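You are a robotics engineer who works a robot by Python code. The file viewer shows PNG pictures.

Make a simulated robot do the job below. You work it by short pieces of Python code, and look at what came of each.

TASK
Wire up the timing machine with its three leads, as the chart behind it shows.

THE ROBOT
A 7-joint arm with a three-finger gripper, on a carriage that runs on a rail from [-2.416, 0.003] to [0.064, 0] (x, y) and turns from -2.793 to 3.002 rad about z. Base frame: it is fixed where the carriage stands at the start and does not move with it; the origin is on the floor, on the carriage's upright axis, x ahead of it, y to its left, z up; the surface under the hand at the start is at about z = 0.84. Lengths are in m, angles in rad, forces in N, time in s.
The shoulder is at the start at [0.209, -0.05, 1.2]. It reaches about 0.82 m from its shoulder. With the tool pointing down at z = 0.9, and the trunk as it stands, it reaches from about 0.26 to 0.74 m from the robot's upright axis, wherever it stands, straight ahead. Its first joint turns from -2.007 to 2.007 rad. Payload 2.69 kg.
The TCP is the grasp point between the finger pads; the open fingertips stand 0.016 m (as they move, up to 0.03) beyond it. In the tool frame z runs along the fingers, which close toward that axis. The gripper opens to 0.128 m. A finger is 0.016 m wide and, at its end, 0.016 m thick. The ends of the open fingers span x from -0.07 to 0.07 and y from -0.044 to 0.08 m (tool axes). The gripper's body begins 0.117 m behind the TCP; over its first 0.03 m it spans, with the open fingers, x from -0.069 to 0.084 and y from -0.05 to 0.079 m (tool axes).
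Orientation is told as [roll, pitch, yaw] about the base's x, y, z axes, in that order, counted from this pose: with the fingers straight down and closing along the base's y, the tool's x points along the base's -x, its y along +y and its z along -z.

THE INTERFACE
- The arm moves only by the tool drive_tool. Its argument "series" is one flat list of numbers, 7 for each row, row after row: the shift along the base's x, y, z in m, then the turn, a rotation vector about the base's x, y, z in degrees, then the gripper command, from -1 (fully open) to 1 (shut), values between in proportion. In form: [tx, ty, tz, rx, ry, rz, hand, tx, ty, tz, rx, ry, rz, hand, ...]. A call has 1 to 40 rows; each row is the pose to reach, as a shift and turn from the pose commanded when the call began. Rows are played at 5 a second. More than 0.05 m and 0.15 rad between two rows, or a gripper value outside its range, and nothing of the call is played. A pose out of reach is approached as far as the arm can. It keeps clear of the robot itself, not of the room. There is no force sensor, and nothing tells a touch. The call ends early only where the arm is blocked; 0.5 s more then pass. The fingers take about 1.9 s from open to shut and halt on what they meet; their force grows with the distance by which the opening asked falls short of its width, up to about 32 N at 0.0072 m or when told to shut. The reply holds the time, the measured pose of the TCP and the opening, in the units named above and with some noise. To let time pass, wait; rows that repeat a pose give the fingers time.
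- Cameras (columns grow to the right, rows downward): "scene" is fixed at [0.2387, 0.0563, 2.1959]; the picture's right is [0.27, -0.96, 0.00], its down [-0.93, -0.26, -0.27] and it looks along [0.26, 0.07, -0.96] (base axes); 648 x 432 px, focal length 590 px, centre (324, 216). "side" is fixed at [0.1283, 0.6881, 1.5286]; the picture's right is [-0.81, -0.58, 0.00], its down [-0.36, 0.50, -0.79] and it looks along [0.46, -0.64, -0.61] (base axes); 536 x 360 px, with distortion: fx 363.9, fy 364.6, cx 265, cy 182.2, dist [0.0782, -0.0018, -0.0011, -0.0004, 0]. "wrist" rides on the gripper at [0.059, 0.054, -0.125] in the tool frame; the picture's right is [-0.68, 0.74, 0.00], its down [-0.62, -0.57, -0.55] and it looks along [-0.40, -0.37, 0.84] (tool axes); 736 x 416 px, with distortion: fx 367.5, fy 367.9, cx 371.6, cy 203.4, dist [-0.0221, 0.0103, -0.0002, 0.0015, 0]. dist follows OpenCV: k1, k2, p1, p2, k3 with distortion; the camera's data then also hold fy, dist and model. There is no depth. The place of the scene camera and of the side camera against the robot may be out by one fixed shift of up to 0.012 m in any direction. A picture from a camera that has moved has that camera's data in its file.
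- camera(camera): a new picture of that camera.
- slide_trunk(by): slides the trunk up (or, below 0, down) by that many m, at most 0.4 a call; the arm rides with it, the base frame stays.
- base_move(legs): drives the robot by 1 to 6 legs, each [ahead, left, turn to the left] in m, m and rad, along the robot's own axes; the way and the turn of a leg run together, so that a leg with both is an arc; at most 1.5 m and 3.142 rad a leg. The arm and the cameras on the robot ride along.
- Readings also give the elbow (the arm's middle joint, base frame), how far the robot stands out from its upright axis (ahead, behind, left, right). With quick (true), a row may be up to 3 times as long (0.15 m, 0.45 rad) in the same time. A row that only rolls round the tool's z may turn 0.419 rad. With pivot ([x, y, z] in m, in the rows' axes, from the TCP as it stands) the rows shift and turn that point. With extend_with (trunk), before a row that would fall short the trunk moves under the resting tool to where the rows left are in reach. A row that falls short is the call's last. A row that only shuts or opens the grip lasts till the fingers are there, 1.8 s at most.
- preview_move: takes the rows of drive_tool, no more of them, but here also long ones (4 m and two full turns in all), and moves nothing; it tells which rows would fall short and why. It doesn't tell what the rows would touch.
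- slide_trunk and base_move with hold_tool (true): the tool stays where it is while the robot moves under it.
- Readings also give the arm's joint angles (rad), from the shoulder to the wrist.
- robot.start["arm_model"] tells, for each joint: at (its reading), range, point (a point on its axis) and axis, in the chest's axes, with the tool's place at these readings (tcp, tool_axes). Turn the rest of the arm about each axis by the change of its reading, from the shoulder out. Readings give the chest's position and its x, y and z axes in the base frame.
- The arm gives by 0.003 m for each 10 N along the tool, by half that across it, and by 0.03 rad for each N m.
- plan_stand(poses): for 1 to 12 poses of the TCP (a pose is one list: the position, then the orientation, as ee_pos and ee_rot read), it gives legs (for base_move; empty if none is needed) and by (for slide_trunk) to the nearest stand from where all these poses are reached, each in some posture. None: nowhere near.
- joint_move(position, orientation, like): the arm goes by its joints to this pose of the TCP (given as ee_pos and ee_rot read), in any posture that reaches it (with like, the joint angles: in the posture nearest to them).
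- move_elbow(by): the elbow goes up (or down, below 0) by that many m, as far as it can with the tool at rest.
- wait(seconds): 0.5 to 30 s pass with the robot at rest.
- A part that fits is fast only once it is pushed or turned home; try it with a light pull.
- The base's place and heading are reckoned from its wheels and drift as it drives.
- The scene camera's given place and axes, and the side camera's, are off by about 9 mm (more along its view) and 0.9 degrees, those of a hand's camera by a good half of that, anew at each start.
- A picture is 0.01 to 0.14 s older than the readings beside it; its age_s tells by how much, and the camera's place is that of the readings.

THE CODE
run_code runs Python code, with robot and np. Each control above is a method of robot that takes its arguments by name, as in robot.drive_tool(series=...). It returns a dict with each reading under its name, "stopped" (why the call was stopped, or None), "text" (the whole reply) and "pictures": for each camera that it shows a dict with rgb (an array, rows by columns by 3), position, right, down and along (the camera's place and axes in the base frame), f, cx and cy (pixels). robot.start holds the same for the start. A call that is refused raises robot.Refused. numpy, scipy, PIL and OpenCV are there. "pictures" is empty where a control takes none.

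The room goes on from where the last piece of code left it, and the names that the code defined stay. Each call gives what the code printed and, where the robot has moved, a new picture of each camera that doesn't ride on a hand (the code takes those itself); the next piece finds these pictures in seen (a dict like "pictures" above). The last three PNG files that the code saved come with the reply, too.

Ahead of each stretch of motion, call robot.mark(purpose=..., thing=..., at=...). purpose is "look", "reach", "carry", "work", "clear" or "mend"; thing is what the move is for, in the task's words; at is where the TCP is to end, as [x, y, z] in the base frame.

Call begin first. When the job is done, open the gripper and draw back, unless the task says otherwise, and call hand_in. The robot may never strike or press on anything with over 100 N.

Request:
begin()

```text
The code runs in /workdir/runs/start0.
time: 0.0
ee_pos: [0.5021, -0.1556, 1.2124]
ee_rot: [0.0, 0.0, -0.001]
opening: 0.1276
joint angles: [0.325, 0.017, 0.148, 1.602, -0.504, 1.669, -0.846]
elbow: [0.2773, -0.0759, 1.4977]
trunk travel left (down, up): [-0.837, 0.153]
robot x, y, heading: [0.0003, -0.0005, -0.002]
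stands out: [0.583, 2.626, 0.231, 0.219]
chest position: [-0.001, -0.0001, 1.2201]
chest axes: [[1.0, 0.0, 0.0], [0.0, 1.0, 0.0], [0.0, 0.0, 1.0]]
at 0 s; pictures: scene, side
```

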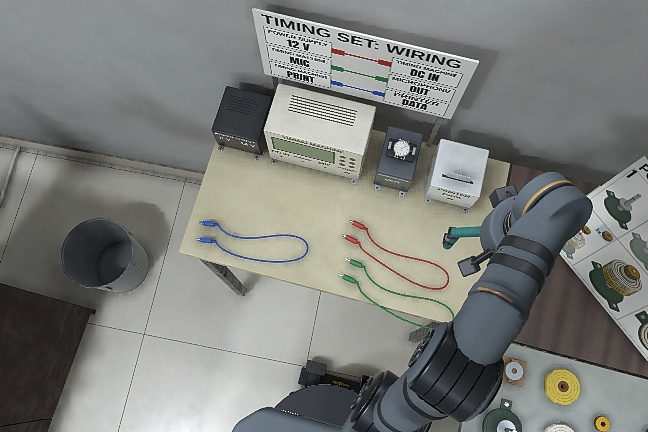

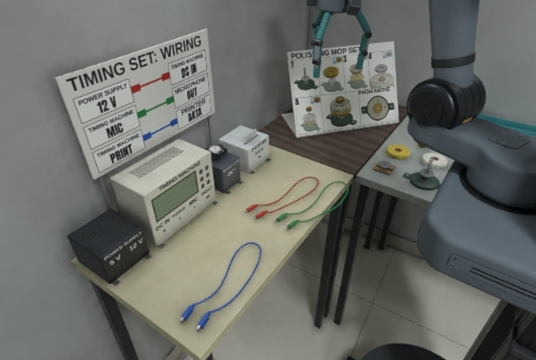

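```python
import cv2, json
from PIL import Image
print(robot.start.keys())
for k,v in robot.start.items():
    if k!='pictures': print(k, v)
for k,v in robot.start['pictures'].items():
    print(k,{a:b for a,b in v.items() if a!='rgb'})
def save(name,im,box=None,s=1):
    I=Image.fromarray(np.asarray(im).astype(np.uint8))
    if box: I=I.crop(box)
    if s!=1: I=I.resize((int(I.width*s),int(I.height*s)),Image.LANCZOS)
    I.save(name)
P0=robot.start['pictures']
save('a.png',P0['scene']['rgb'],(170,0,530,340),4)
save('b.png',P0['side']['rgb'],(40,20,380,360),4)
r=robot.camera(camera='wrist')
W0=r['pictures']['wrist']
print({a:b for a,b in W0.items() if a!='rgb'})
save('c.png',W0['rgb'],None,2)
```

```text
dict_keys(['stopped', 'text', 'time', 'ee_pos', 'ee_rot', 'opening', 'joint angles', 'elbow', 'trunk travel left (down, up)', 'robot x, y, heading', 'stands out', 'chest position', 'chest axes', 'pictures', 'arm_model'])
stopped None
text time: 0.0
ee_pos: [0.5021, -0.1556, 1.2124]
ee_rot: [0.0, 0.0, -0.001]
opening: 0.1276
joint angles: [0.325, 0.017, 0.148, 1.602, -0.504, 1.669, -0.846]
elbow: [0.2773, -0.0759, 1.4977]
trunk travel left (down, up): [-0.837, 0.153]
robot x, y, heading: [0.0003, -0.0005, -0.002]
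stands out: [0.583, 2.626, 0.231, 0.219]
chest position: [-0.001, -0.0001, 1.2201]
chest axes: [[1.0, 0.0, 0.0], [0.0, 1.0, 0.0], [0.0, 0.0, 1.0]]
time 0.0
ee_pos [0.5021, -0.1556, 1.2124]
ee_rot [0.0, 0.0, -0.001]
opening 0.1276
joint angles [0.325, 0.017, 0.148, 1.602, -0.504, 1.669, -0.846]
elbow [0.2773, -0.0759, 1.4977]
trunk travel left (down, up) [-0.837, 0.153]
robot x, y, heading [0.0003, -0.0005, -0.002]
stands out [0.583, 2.626, 0.231, 0.219]
chest position [-0.001, -0.0001, 1.2201]
chest axes [[1.0, 0.0, 0.0], [0.0, 1.0, 0.0], [0.0, 0.0, 1.0]]
arm_model {'at': [0.32533, 0.0178, 0.14783, 1.60134, -0.50388, 1.66784, -0.84701], 'range': [[-1.95477, 1.95477], [-2.35619, 2.35619], [-0.31416, 2.70526], [0.03491, 2.56563], [-2.86234, 2.86234], [-2.86234, 2.86234], [-3.00197, 3.00197]], 'point': [[0.06, 0.0, -0.1], [0.2088, -0.0502, -0.02], [0.2088, -0.0502, 0.0], [0.2813, -0.0761, 0.2789], [0.3563, -0.1029, 0.3002], [0.5032, -0.1554, 0.2721], [0.5032, -0.1554, 0.2021]], 'axis': [[0.0, 0.0, -1.0], [0.0, 0.0, -1.0], [0.3365, 0.9417, 0.0], [0.3365, 0.9417, 0.0], [0.9267, -0.3312, -0.1775], [0.6488, 0.5735, -0.5002], [0.0, 0.0, -1.0]], 'slides': [False, False, False, False, False, False, False], 'tcp': [0.5032, -0.1554, -0.0079], 'tool_axes': [[-1.0, 0.0, 0.0], [0.0, 1.0, 0.0], [0.0, 0.0, -1.0]]}
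scene {'position': array([0.2387, 0.0563, 2.1959]), 'right': array([ 0.2745, -0.9616,  0.    ]), 'down': array([-0.927 , -0.2646, -0.2658]), 'along': array([ 0.2556,  0.073 , -0.964 ]), 'f': 589.6, 'cx': 324.0, 'cy': 216.0, 'age_s': 0.103}
wrist {'position': array([ 0.4432, -0.0992,  1.3379]), 'right': array([ 6.769e-01,  7.361e-01, -3.000e-04]), 'down': array([ 0.616 , -0.5662,  0.5478]), 'along': array([ 0.403 , -0.3709, -0.8366]), 'f': 367.5, 'cx': 371.6, 'cy': 203.4, 'fy': 367.9, 'dist': array([-0.0221,  0.0103, -0.0002,  0.0015,  0.    ]), 'model': 'radial', 'age_s': 0.042}
side {'position': array([0.1283, 0.6881, 1.5286]), 'right': array([-0.8118, -0.5839,  0.    ]), 'down': array([-0.3564,  0.4956, -0.7921]), 'along': array([ 0.4625, -0.643 , -0.6104]), 'f': 363.9, 'cx': 265.0, 'cy': 182.2, 'fy': 364.6, 'dist': array([ 0.0782, -0.0018, -0.0011, -0.0004,  0.    ]), 'model': 'radial', 'age_s': 0.126}
{'position': array([ 0.4432, -0.0992,  1.3379]), 'right': array([ 6.769e-01,  7.361e-01, -3.000e-04]), 'down': array([ 0.616 , -0.5662,  0.5478]), 'along': array([ 0.403 , -0.3709, -0.8366]), 'f': 367.5, 'cx': 371.6, 'cy': 203.4, 'fy': 367.9, 'dist': array([-0.0221,  0.0103, -0.0002,  0.0015,  0.    ]), 'model': 'radial', 'age_s': 0.042}
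at 0 s; pictures: a.png, b.png, c.png
```

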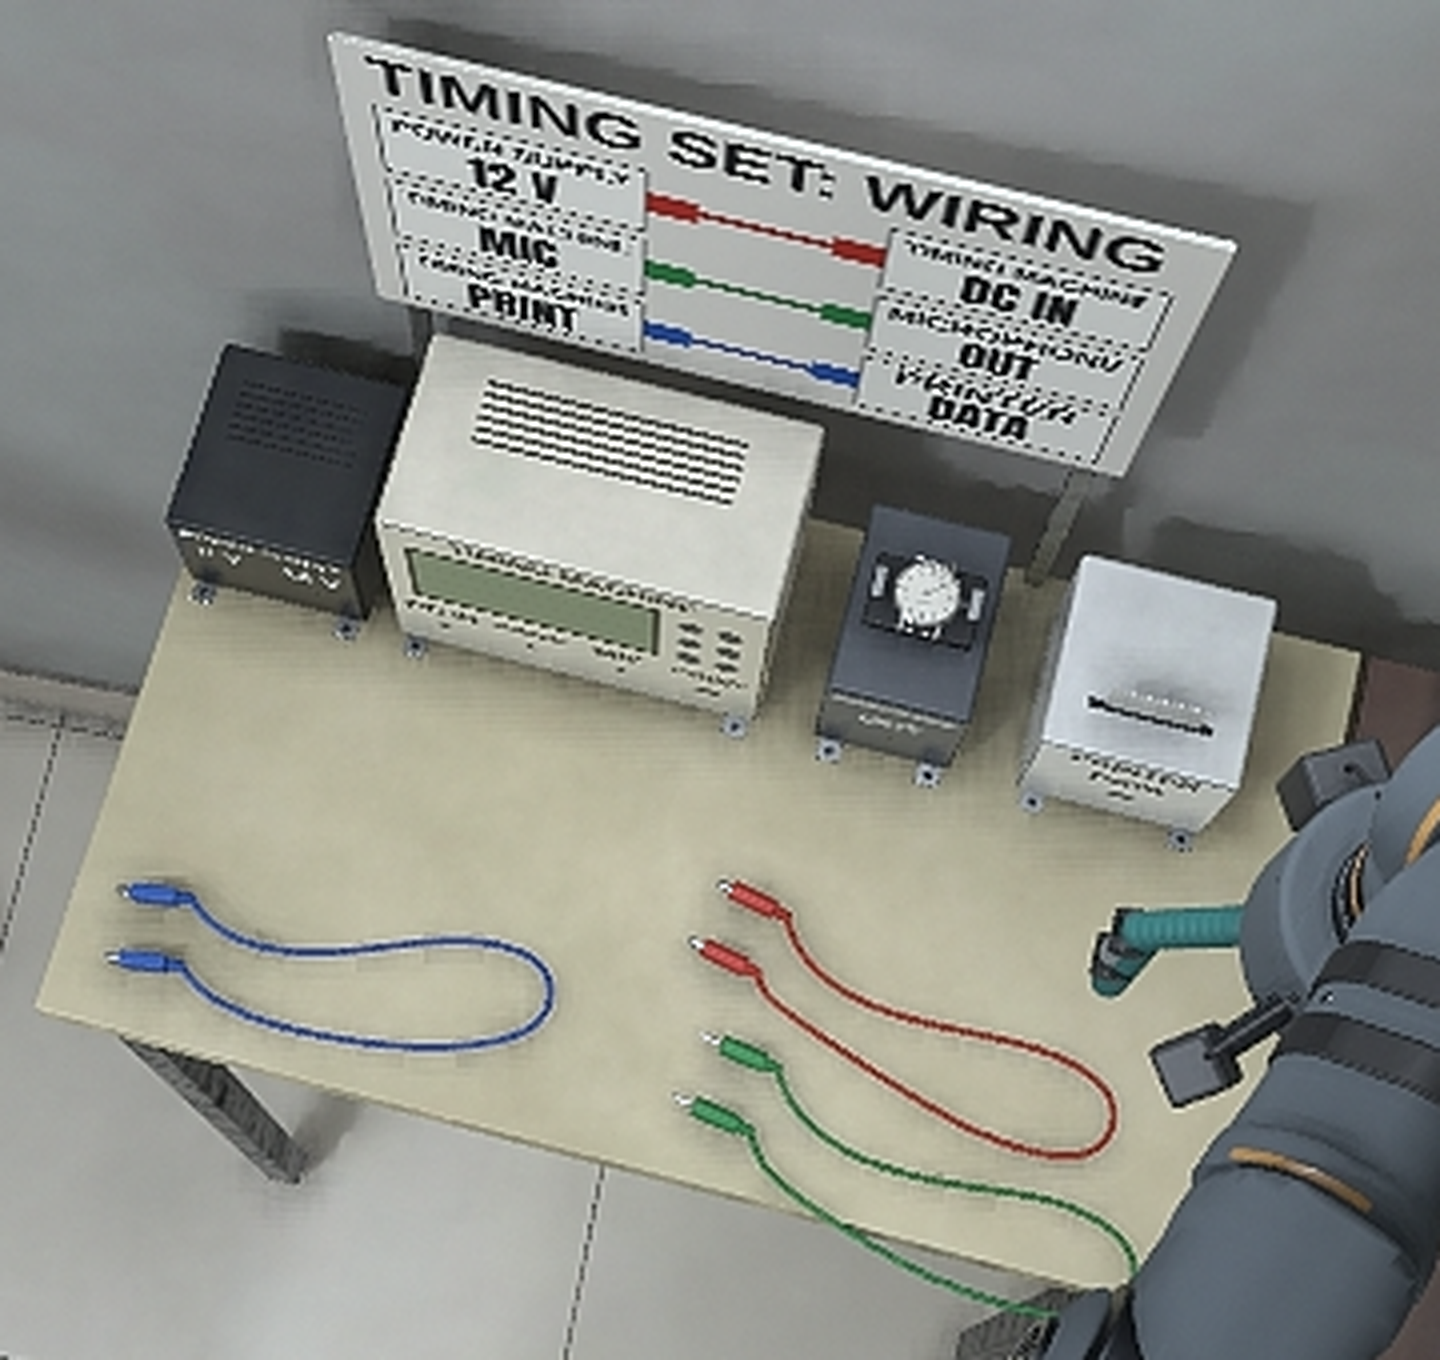

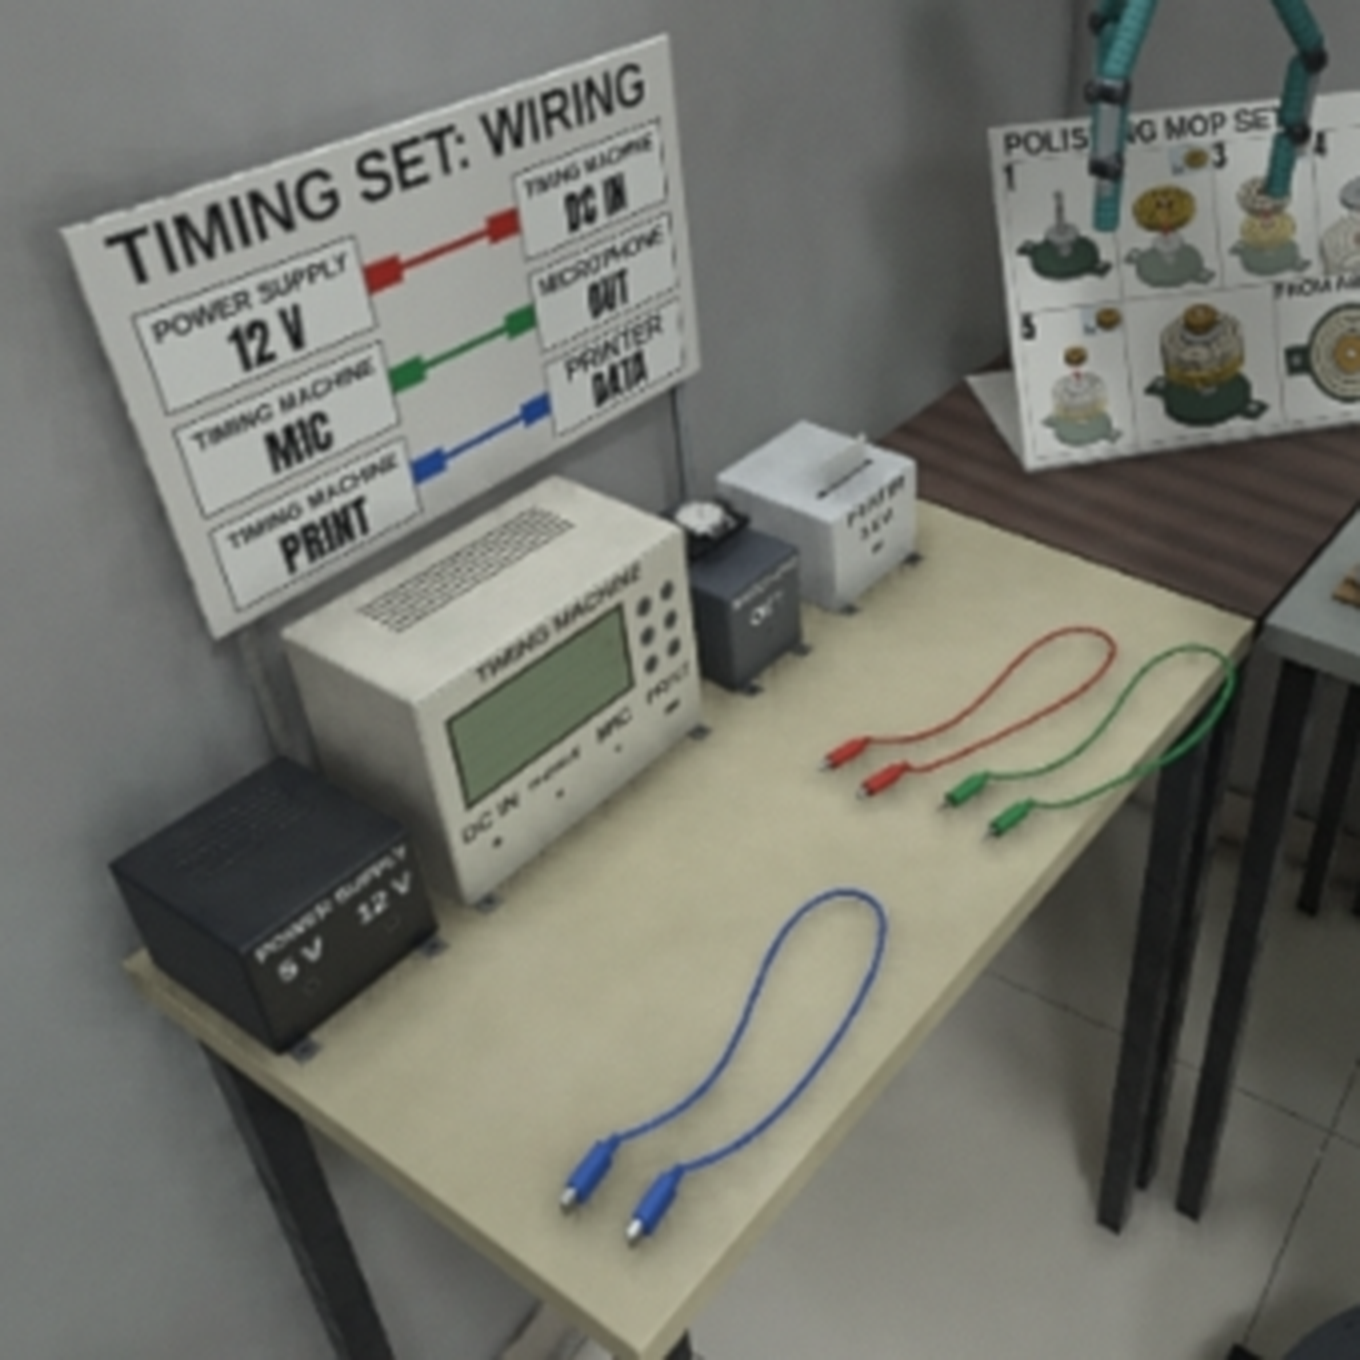

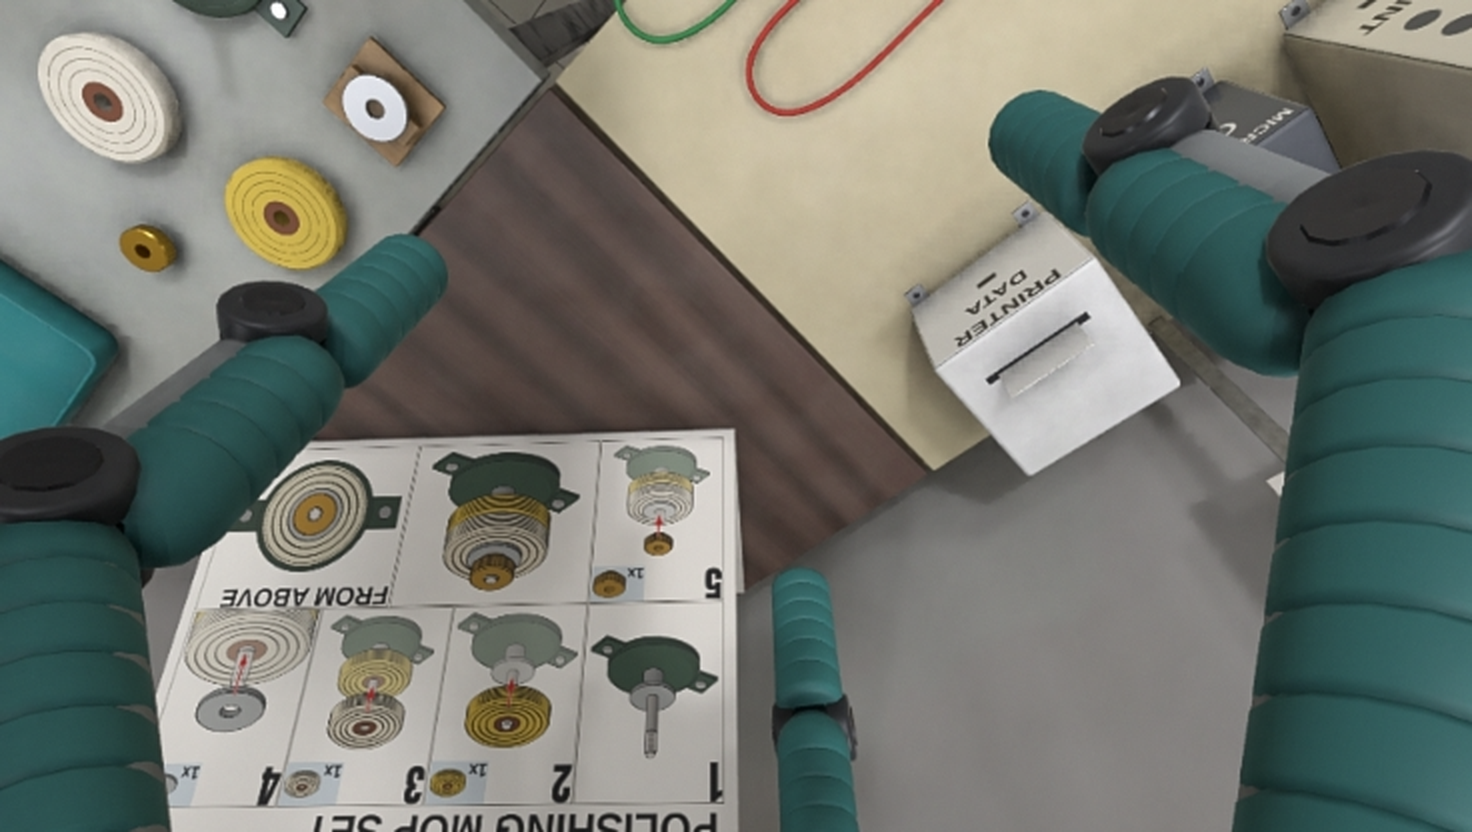

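```python
def grab(cam,n=6):
    ims=[];
    for i in range(n):
        p=robot.camera(camera=cam)['pictures'][cam]; ims.append(p['rgb'].astype(float))
    q=dict(p); q['rgb']=np.mean(ims,0); q['sd']=np.std(ims,0).mean()
    return q
S0=grab('scene',12); D0=grab('side',12); W0=grab('wrist',6)
print(S0['sd'],D0['sd'],W0['sd'])
def crop(name,im,box,s,grid=10,gamma=1.0):
    a=np.clip(np.asarray(im,float),0,255)
    a=255*(a/255)**gamma
    x0,y0,x1,y1=box
    M=np.array([[1/s,0,x0+0.5/s-0.5],[0,1/s,y0+0.5/s-0.5]])
    o=cv2.warpAffine(a.astype(np.float32),M,(int((x1-x0)*s),int((y1-y0)*s)),flags=cv2.INTER_CUBIC|cv2.WARP_INVERSE_MAP)
    o=np.ascontiguousarray(np.clip(o,0,255).astype(np.uint8))
    if grid:
        for x in range((x0//grid+1)*grid,x1,grid):
            X=int((x-x0+0.5)*s); cv2.line(o,(X,0),(X,8),(255,255,0),1); cv2.putText(o,str(x),(X-12,20),0,0.4,(255,255,0),1)
        for y in range((y0//grid+1)*grid,y1,grid):
            Y=int((y-y0+0.5)*s); cv2.line(o,(0,Y),(8,Y),(255,255,0),1); cv2.putText(o,str(y),(10,Y+4),0,0.4,(255,255,0),1)
    if name: Image.fromarray(o).save(name)
    return o
crop('a.png',S0['rgb'],(200,100,380,200),8,gamma=0.8)
crop('b.png',D0['rgb'],(60,120,280,295),6,gamma=0.7)
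crop('c.png',S0['rgb'],(325,140,495,300),8)
```

```text
0.7285474448377738 0.7164561905077113 4.569849035142315
at 0 s; pictures: a.png, b.png, c.png
```

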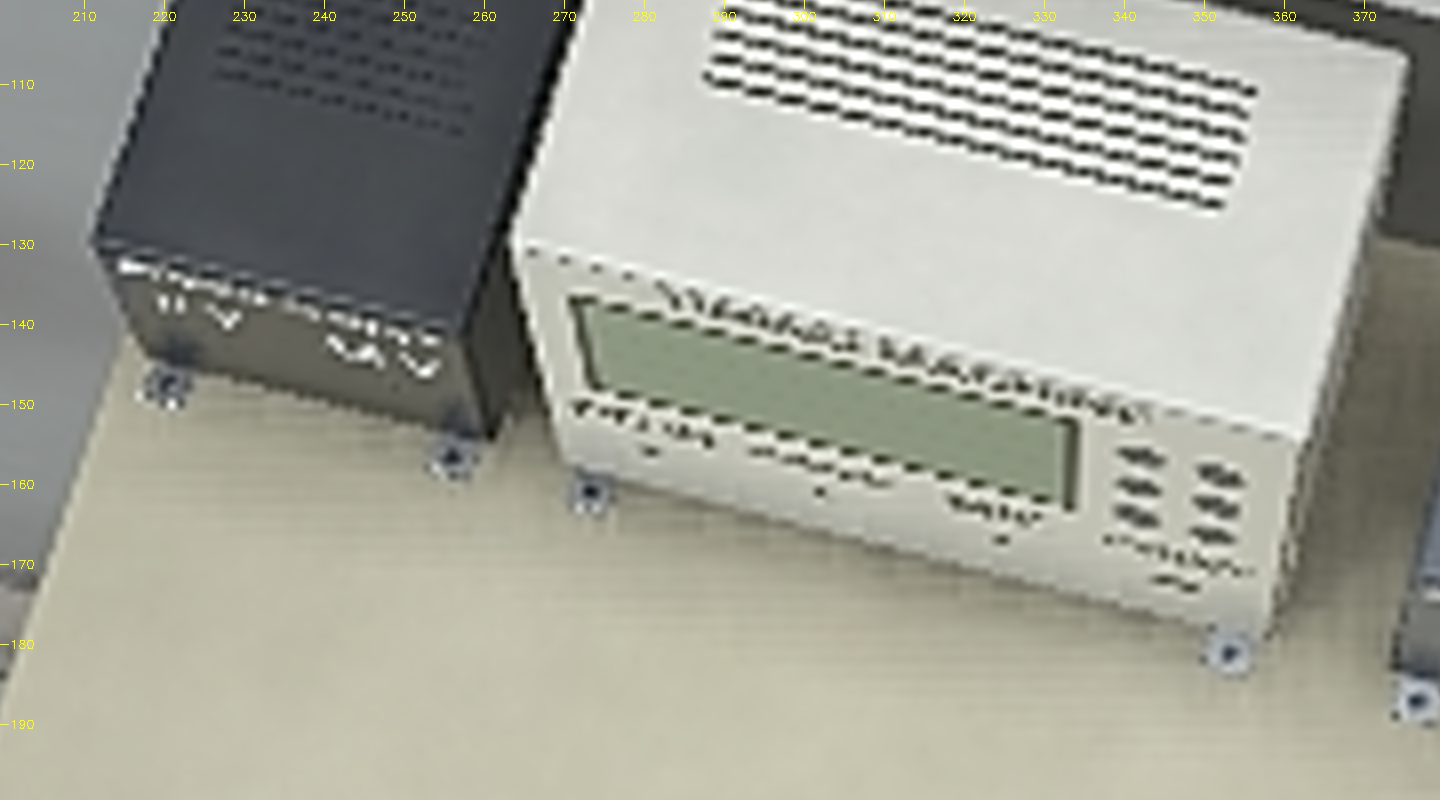

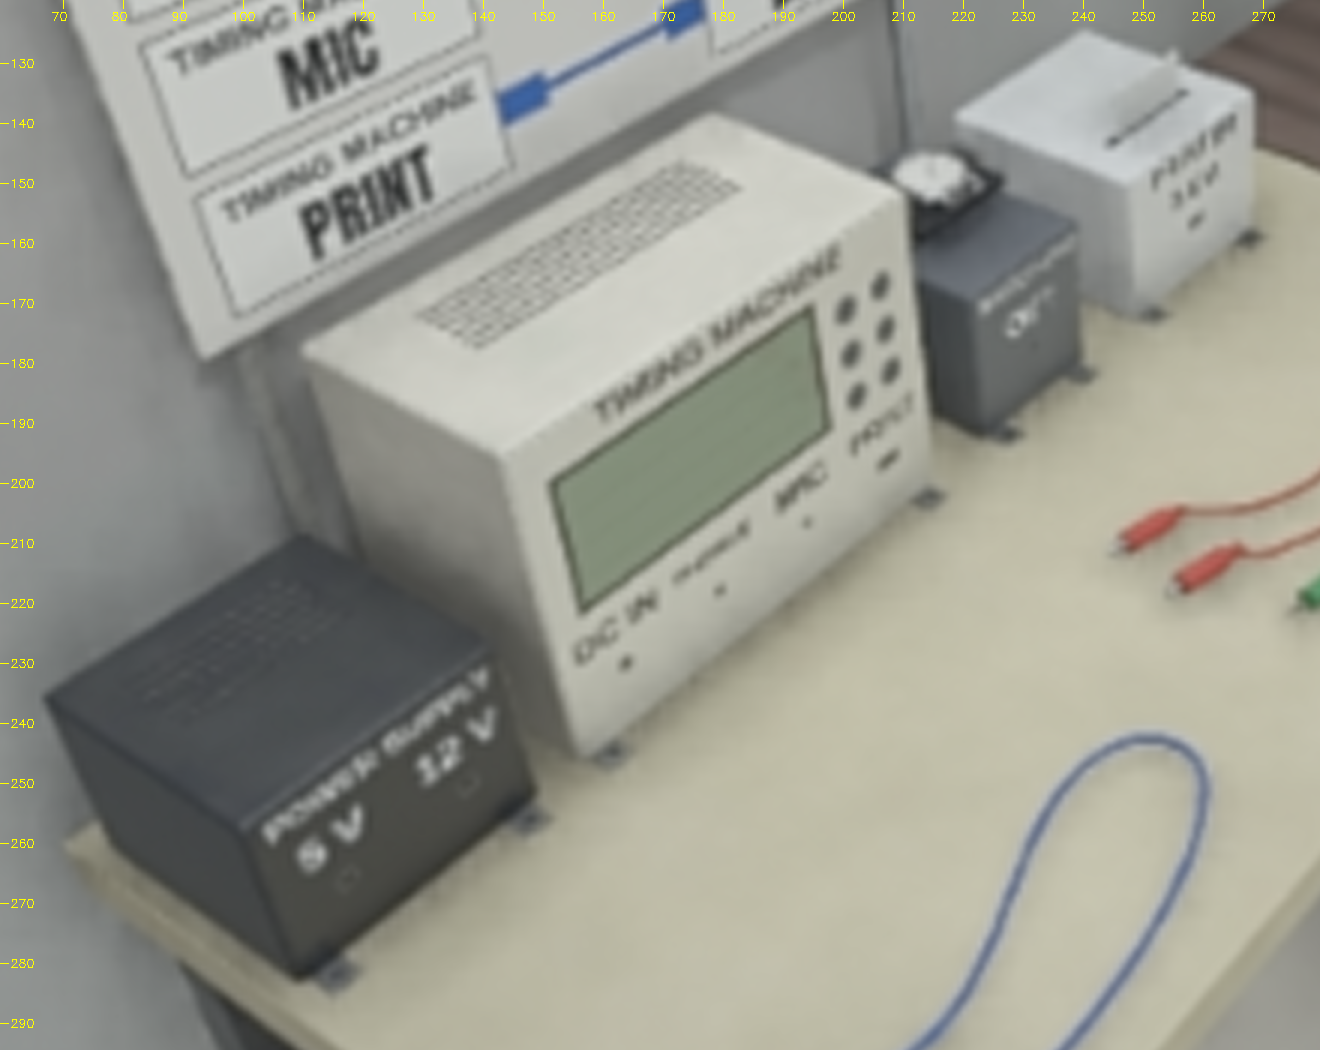

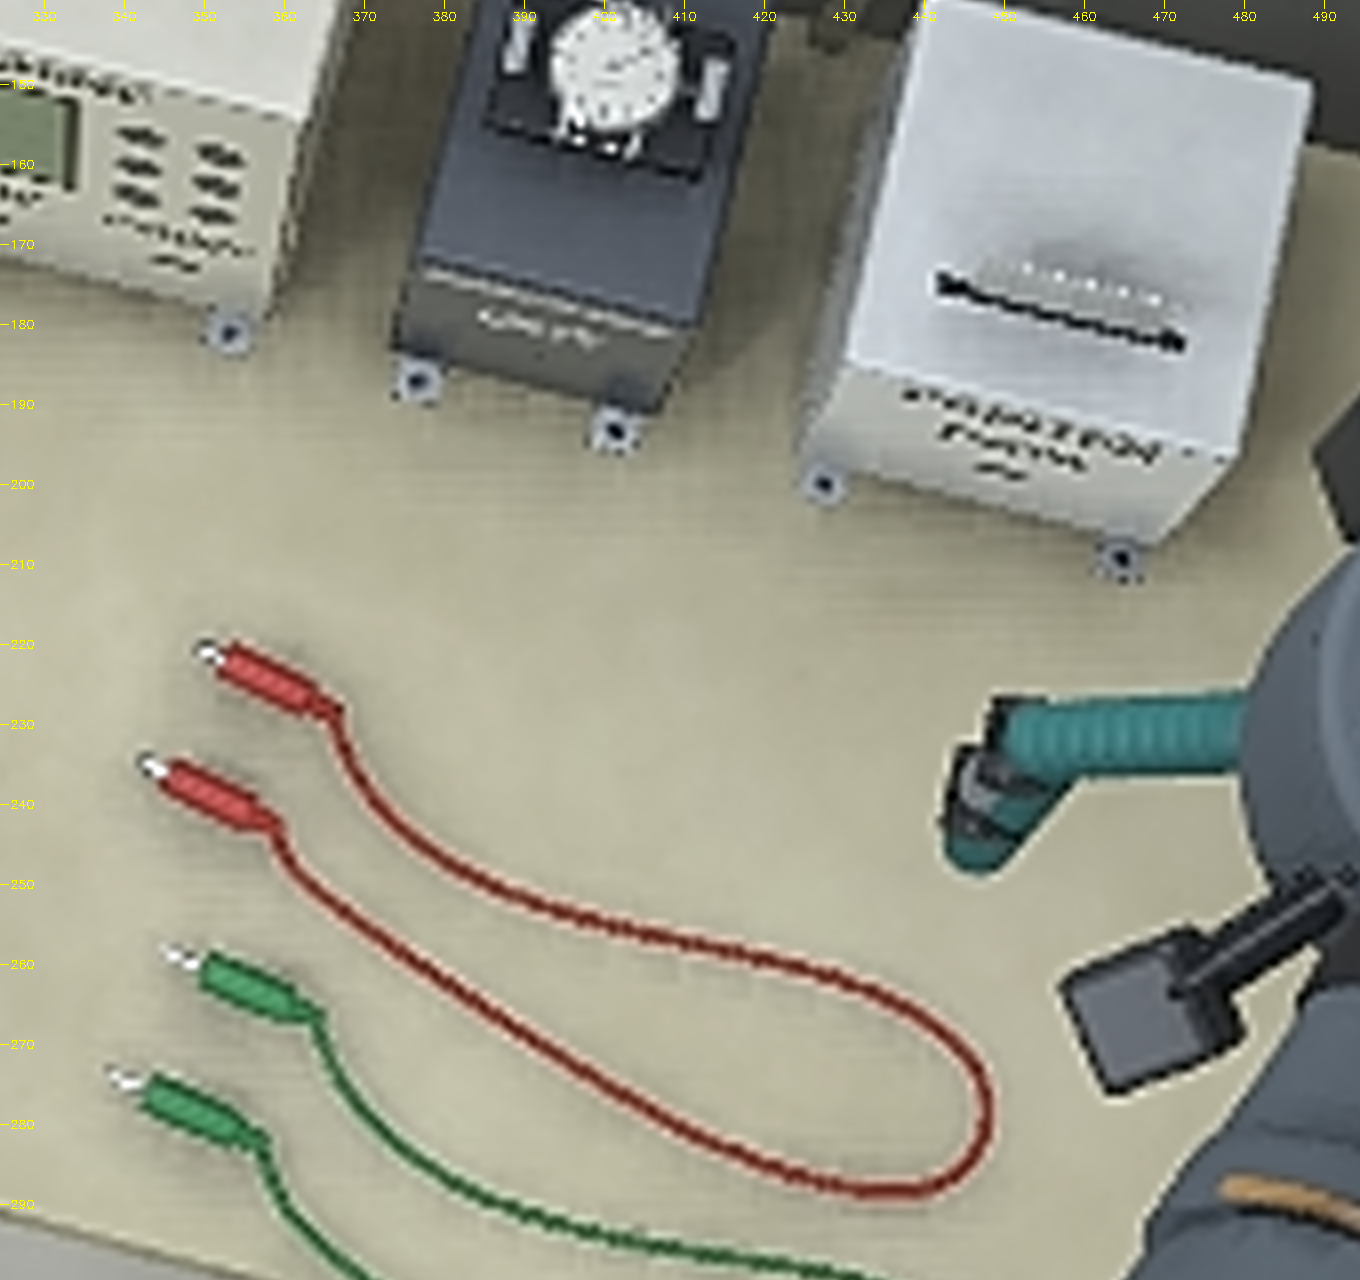

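```python
from scipy.spatial.transform import Rotation as Rot
from scipy.optimize import least_squares
np.set_printoptions(precision=4,suppress=True,linewidth=160)
def camK(c):
    return np.array([[c['f'],0,c['cx']],[0,c.get('fy',c['f']),c['cy']],[0,0,1.]]), np.array(c.get('dist',np.zeros(5)),float)
def camR(c):
    R=np.array([c['right'],c['down'],c['along']],float).T
    u,s,vt=np.linalg.svd(R); return u@vt
def proj(c,P):
    P=np.atleast_2d(np.asarray(P,float)); K,d=camK(c)
    q=(P-c['position'])@camR(c)
    x=q[:,0]/q[:,2]; y=q[:,1]/q[:,2]; r2=x*x+y*y
    k=1+d[0]*r2+d[1]*r2**2+d[4]*r2**3
    xd=x*k+2*d[2]*x*y+d[3]*(r2+2*x*x); yd=y*k+d[2]*(r2+2*y*y)+2*d[3]*x*y
    return np.stack([K[0,0]*xd+K[0,2],K[1,1]*yd+K[1,2]],1)
def ray(c,uv):
    K,d=camK(c)
    p=cv2.undistortPoints(np.array([[uv]],float),K,d)[0,0]
    v=camR(c)@np.array([p[0],p[1],1]); return v/np.linalg.norm(v)
def onz(c,uv,z):
    v=ray(c,uv); return c['position']+v*(z-c['position'][2])/v[2]
def tri(obs):
    A=np.zeros((3,3)); b=np.zeros(3)
    for c,uv in obs:
        v=ray(c,uv); M=np.eye(3)-np.outer(v,v); A+=M; b+=M@c['position']
    P=np.linalg.solve(A,b)
    return P,[np.round(proj(c,P)[0]-uv,1) for c,uv in obs]
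sc=dict(psL=(220.5,147.6),psR=(256,156.5),tmL=(273.4,161),tmR=(353.2,181.1),miL=(376.7,187.2),miR=(401.4,193.3),prL=(427.4,199.9),prR=(464.6,209.2),
 DC=(280.9,155.9),PH=(302,160.9),MIC=(324.7,166.9),PRINT=(346.5,172.4),DATA=(449.5,198.4))
sd=dict(psL=(115.7,281.7),psR=(147.3,255.9),tmL=(161.2,245),tmR=(214.2,202.4),miL=(226.8,191.7),miR=(239.6,181.8),prL=(251.4,171.7),prR=(267.6,159),
 DC=(163.8,229.9),PH=(179.4,217.8),MIC=(194.1,206.5),PRINT=(207.5,196.2),DATA=(258.8,156.2),V12=(137.6,250.3),V5=(117.3,265.7),OUT=(232.2,177.2))
for k in sc: print(k,*tri([(S0,sc[k]),(D0,sd[k])]))
crop('a.png',W0['rgb'],(430,0,736,250),4.5,grid=20)
crop('b.png',D0['rgb'],(170,170,360,340),7)
crop('c.png',S0['rgb'],(170,200,330,300),8)
```

```text
psL [0.701  0.456  0.8417] [array([-1. , -2.4]), array([2.9, 0.6])]
psR [0.7043 0.3655 0.8395] [array([-1. , -2.7]), array([2.9, 0.7])]
tmL [0.7057 0.3212 0.8374] [array([-0.9, -2.8]), array([2.8, 0.7])]
tmR [0.711  0.1189 0.8336] [array([-0.7, -2.9]), array([2.4, 0.7])]
miL [0.7123 0.0601 0.8339] [array([-0.7, -3.2]), array([2.6, 0.8])]
miR [ 0.7137 -0.0019  0.8323] [array([-0.6, -3. ]), array([2.3, 0.7])]
prL [ 0.7155 -0.0662  0.8324] [array([-0.7, -3.4]), array([2.4, 0.7])]
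prR [ 0.7172 -0.1584  0.8309] [array([-0.6, -3.1]), array([2.1, 0.6])]
DC [0.7113 0.3011 0.8709] [array([-0.9, -2.7]), array([2.7, 0.7])]
PH [0.7124 0.2482 0.8713] [array([-0.7, -2.4]), array([2.3, 0.6])]
MIC [0.7142 0.1922 0.869 ] [array([-0.8, -2.7]), array([2.5, 0.7])]
PRINT [0.7154 0.1383 0.8682] [array([-0.7, -2.7]), array([2.3, 0.7])]
DATA [ 0.7211 -0.113   0.8654] [array([-0.6, -3. ]), array([2.1, 0.6])]
at 0 s; pictures: a.png, b.png, c.png
```

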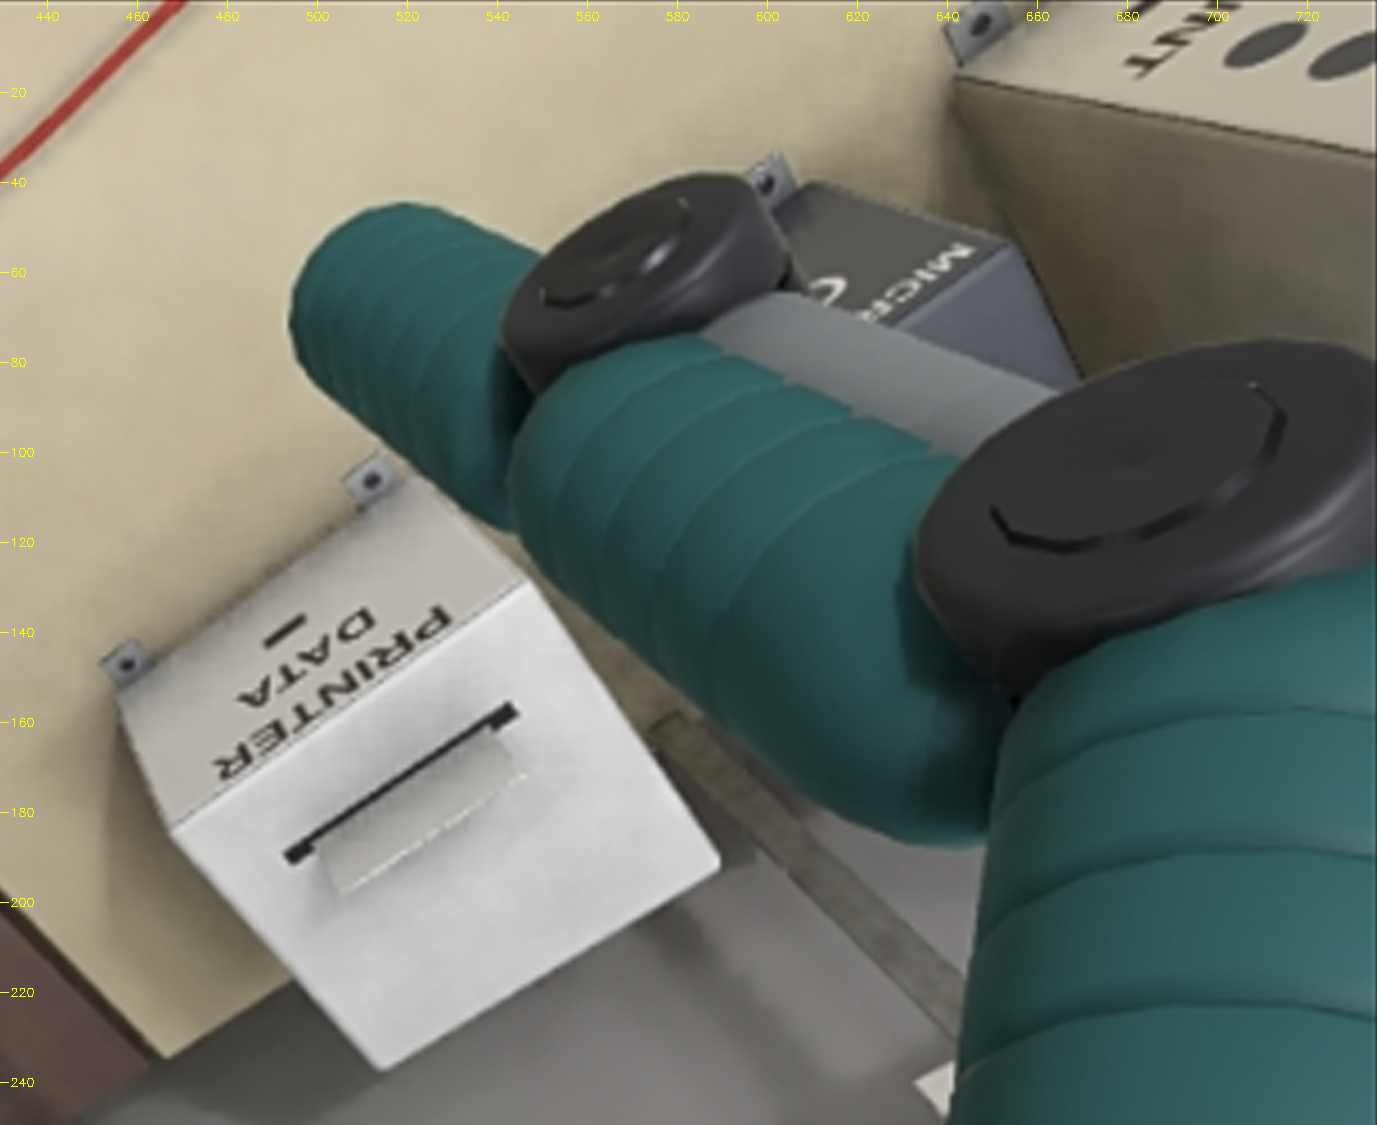

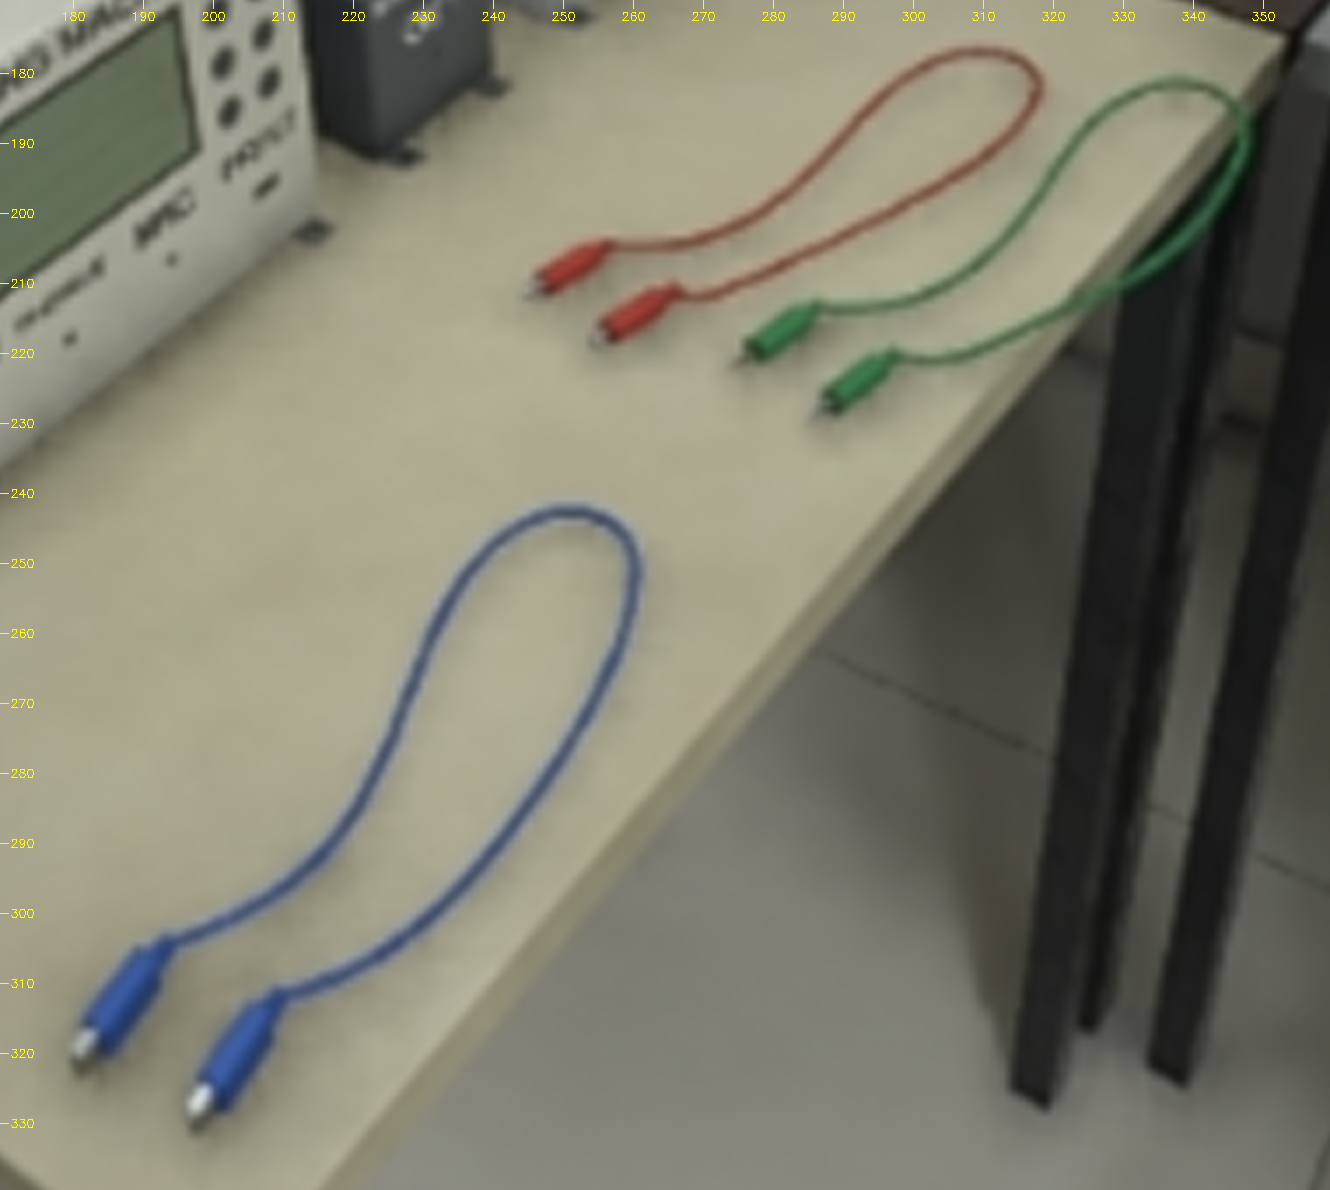

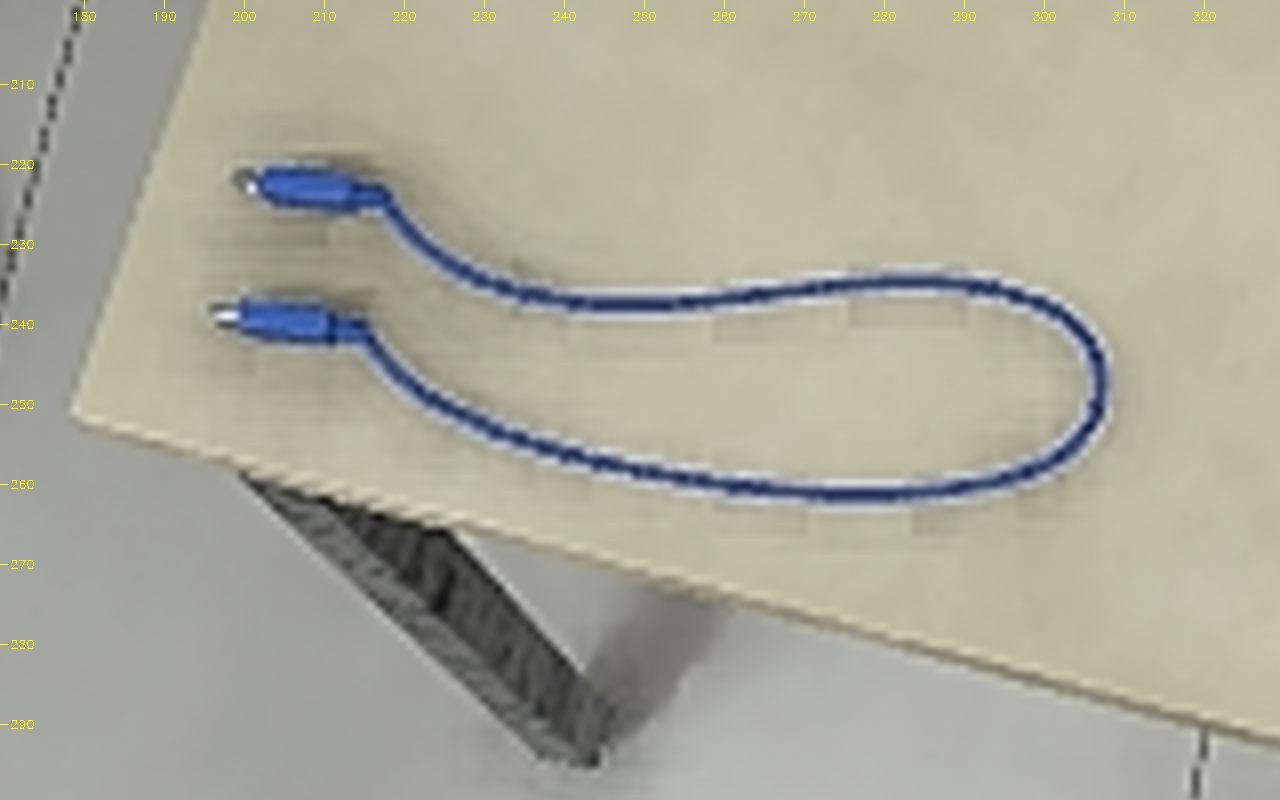

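```python
R0=np.diag([-1.,1,-1])
def Rtool(rpy): return Rot.from_euler('xyz',rpy).as_matrix()@R0
def rpy_of(R): return Rot.from_matrix(R@R0.T).as_euler('xyz')
r=robot.camera(camera='wrist'); print(r['text'])
ps=[];
for i in range(20):
    r=robot.camera(camera='wrist'); ps.append(list(r['ee_pos'])+list(r['ee_rot'])+[r['opening']]+list(r['pictures']['wrist']['position']))
ps=np.array(ps); print(ps.mean(0),ps.std(0))
p_t=ps.mean(0)[:3]; R_t=Rtool(ps.mean(0)[3:6])
print('cam in tool',R_t.T@(W0['position']-p_t)); print(R_t.T@camR(W0))
crop('a.png',W0['rgb'],(0,0,736,416),2,grid=50)
crop('b.png',D0['rgb'],(290,0,400,90),10)
crop('c.png',S0['rgb'],(430,160,600,300),7)
```

```text
taken
Traceback (most recent call last):
  File "code4", line 8, in <module>
    r=robot.camera(camera='wrist'); ps.append(list(r['ee_pos'])+list(r['ee_rot'])+[r['opening']]+list(r['pictures']['wrist']['position']))
                                                   ~^^^^^^^^^^
KeyError: 'ee_pos'
at 0 s; pictures: none, as the robot has not moved
```

```python
print(r.keys())
ps=[]
for i in range(5):
    w=robot.camera(camera='wrist')['pictures']['wrist']; print(w['position'],w['right'],w['down'],w['along'],w['rgb'].mean())
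p_t=np.array(robot.start['ee_pos']); R_t=Rtool(robot.start['ee_rot'])
print('cam in tool',R_t.T@(W0['position']-p_t)); print(R_t.T@camR(W0))
crop('a.png',W0['rgb'],(0,0,736,416),2,grid=50)
crop('b.png',D0['rgb'],(290,0,400,90),10)
crop('c.png',S0['rgb'],(430,160,600,300),7)
```

```text
dict_keys(['stopped', 'text', 'taken', 'pictures'])
[ 0.4432 -0.0992  1.3379] [ 0.6769  0.7361 -0.0003] [ 0.616  -0.5662  0.5478] [ 0.403  -0.3709 -0.8366] 111.17989217530658
[ 0.4432 -0.0992  1.3379] [ 0.6769  0.7361 -0.0003] [ 0.616  -0.5662  0.5478] [ 0.403  -0.3709 -0.8366] 108.9416446749582
[ 0.4432 -0.0992  1.3379] [ 0.6769  0.7361 -0.0003] [ 0.616  -0.5662  0.5478] [ 0.403  -0.3709 -0.8366] 116.45602093784838
[ 0.4432 -0.0992  1.3379] [ 0.6769  0.7361 -0.0003] [ 0.616  -0.5662  0.5478] [ 0.403  -0.3709 -0.8366] 104.49605129076087
[ 0.4432 -0.0992  1.3379] [ 0.6769  0.7361 -0.0003] [ 0.616  -0.5662  0.5478] [ 0.403  -0.3709 -0.8366] 110.83112218680323
cam in tool [ 0.059   0.0563 -0.1255]
[[-0.6761 -0.6165 -0.4034]
 [ 0.7368 -0.5656 -0.3705]
 [ 0.0003 -0.5478  0.8366]]
at 0 s; pictures: a.png, b.png, c.png
```

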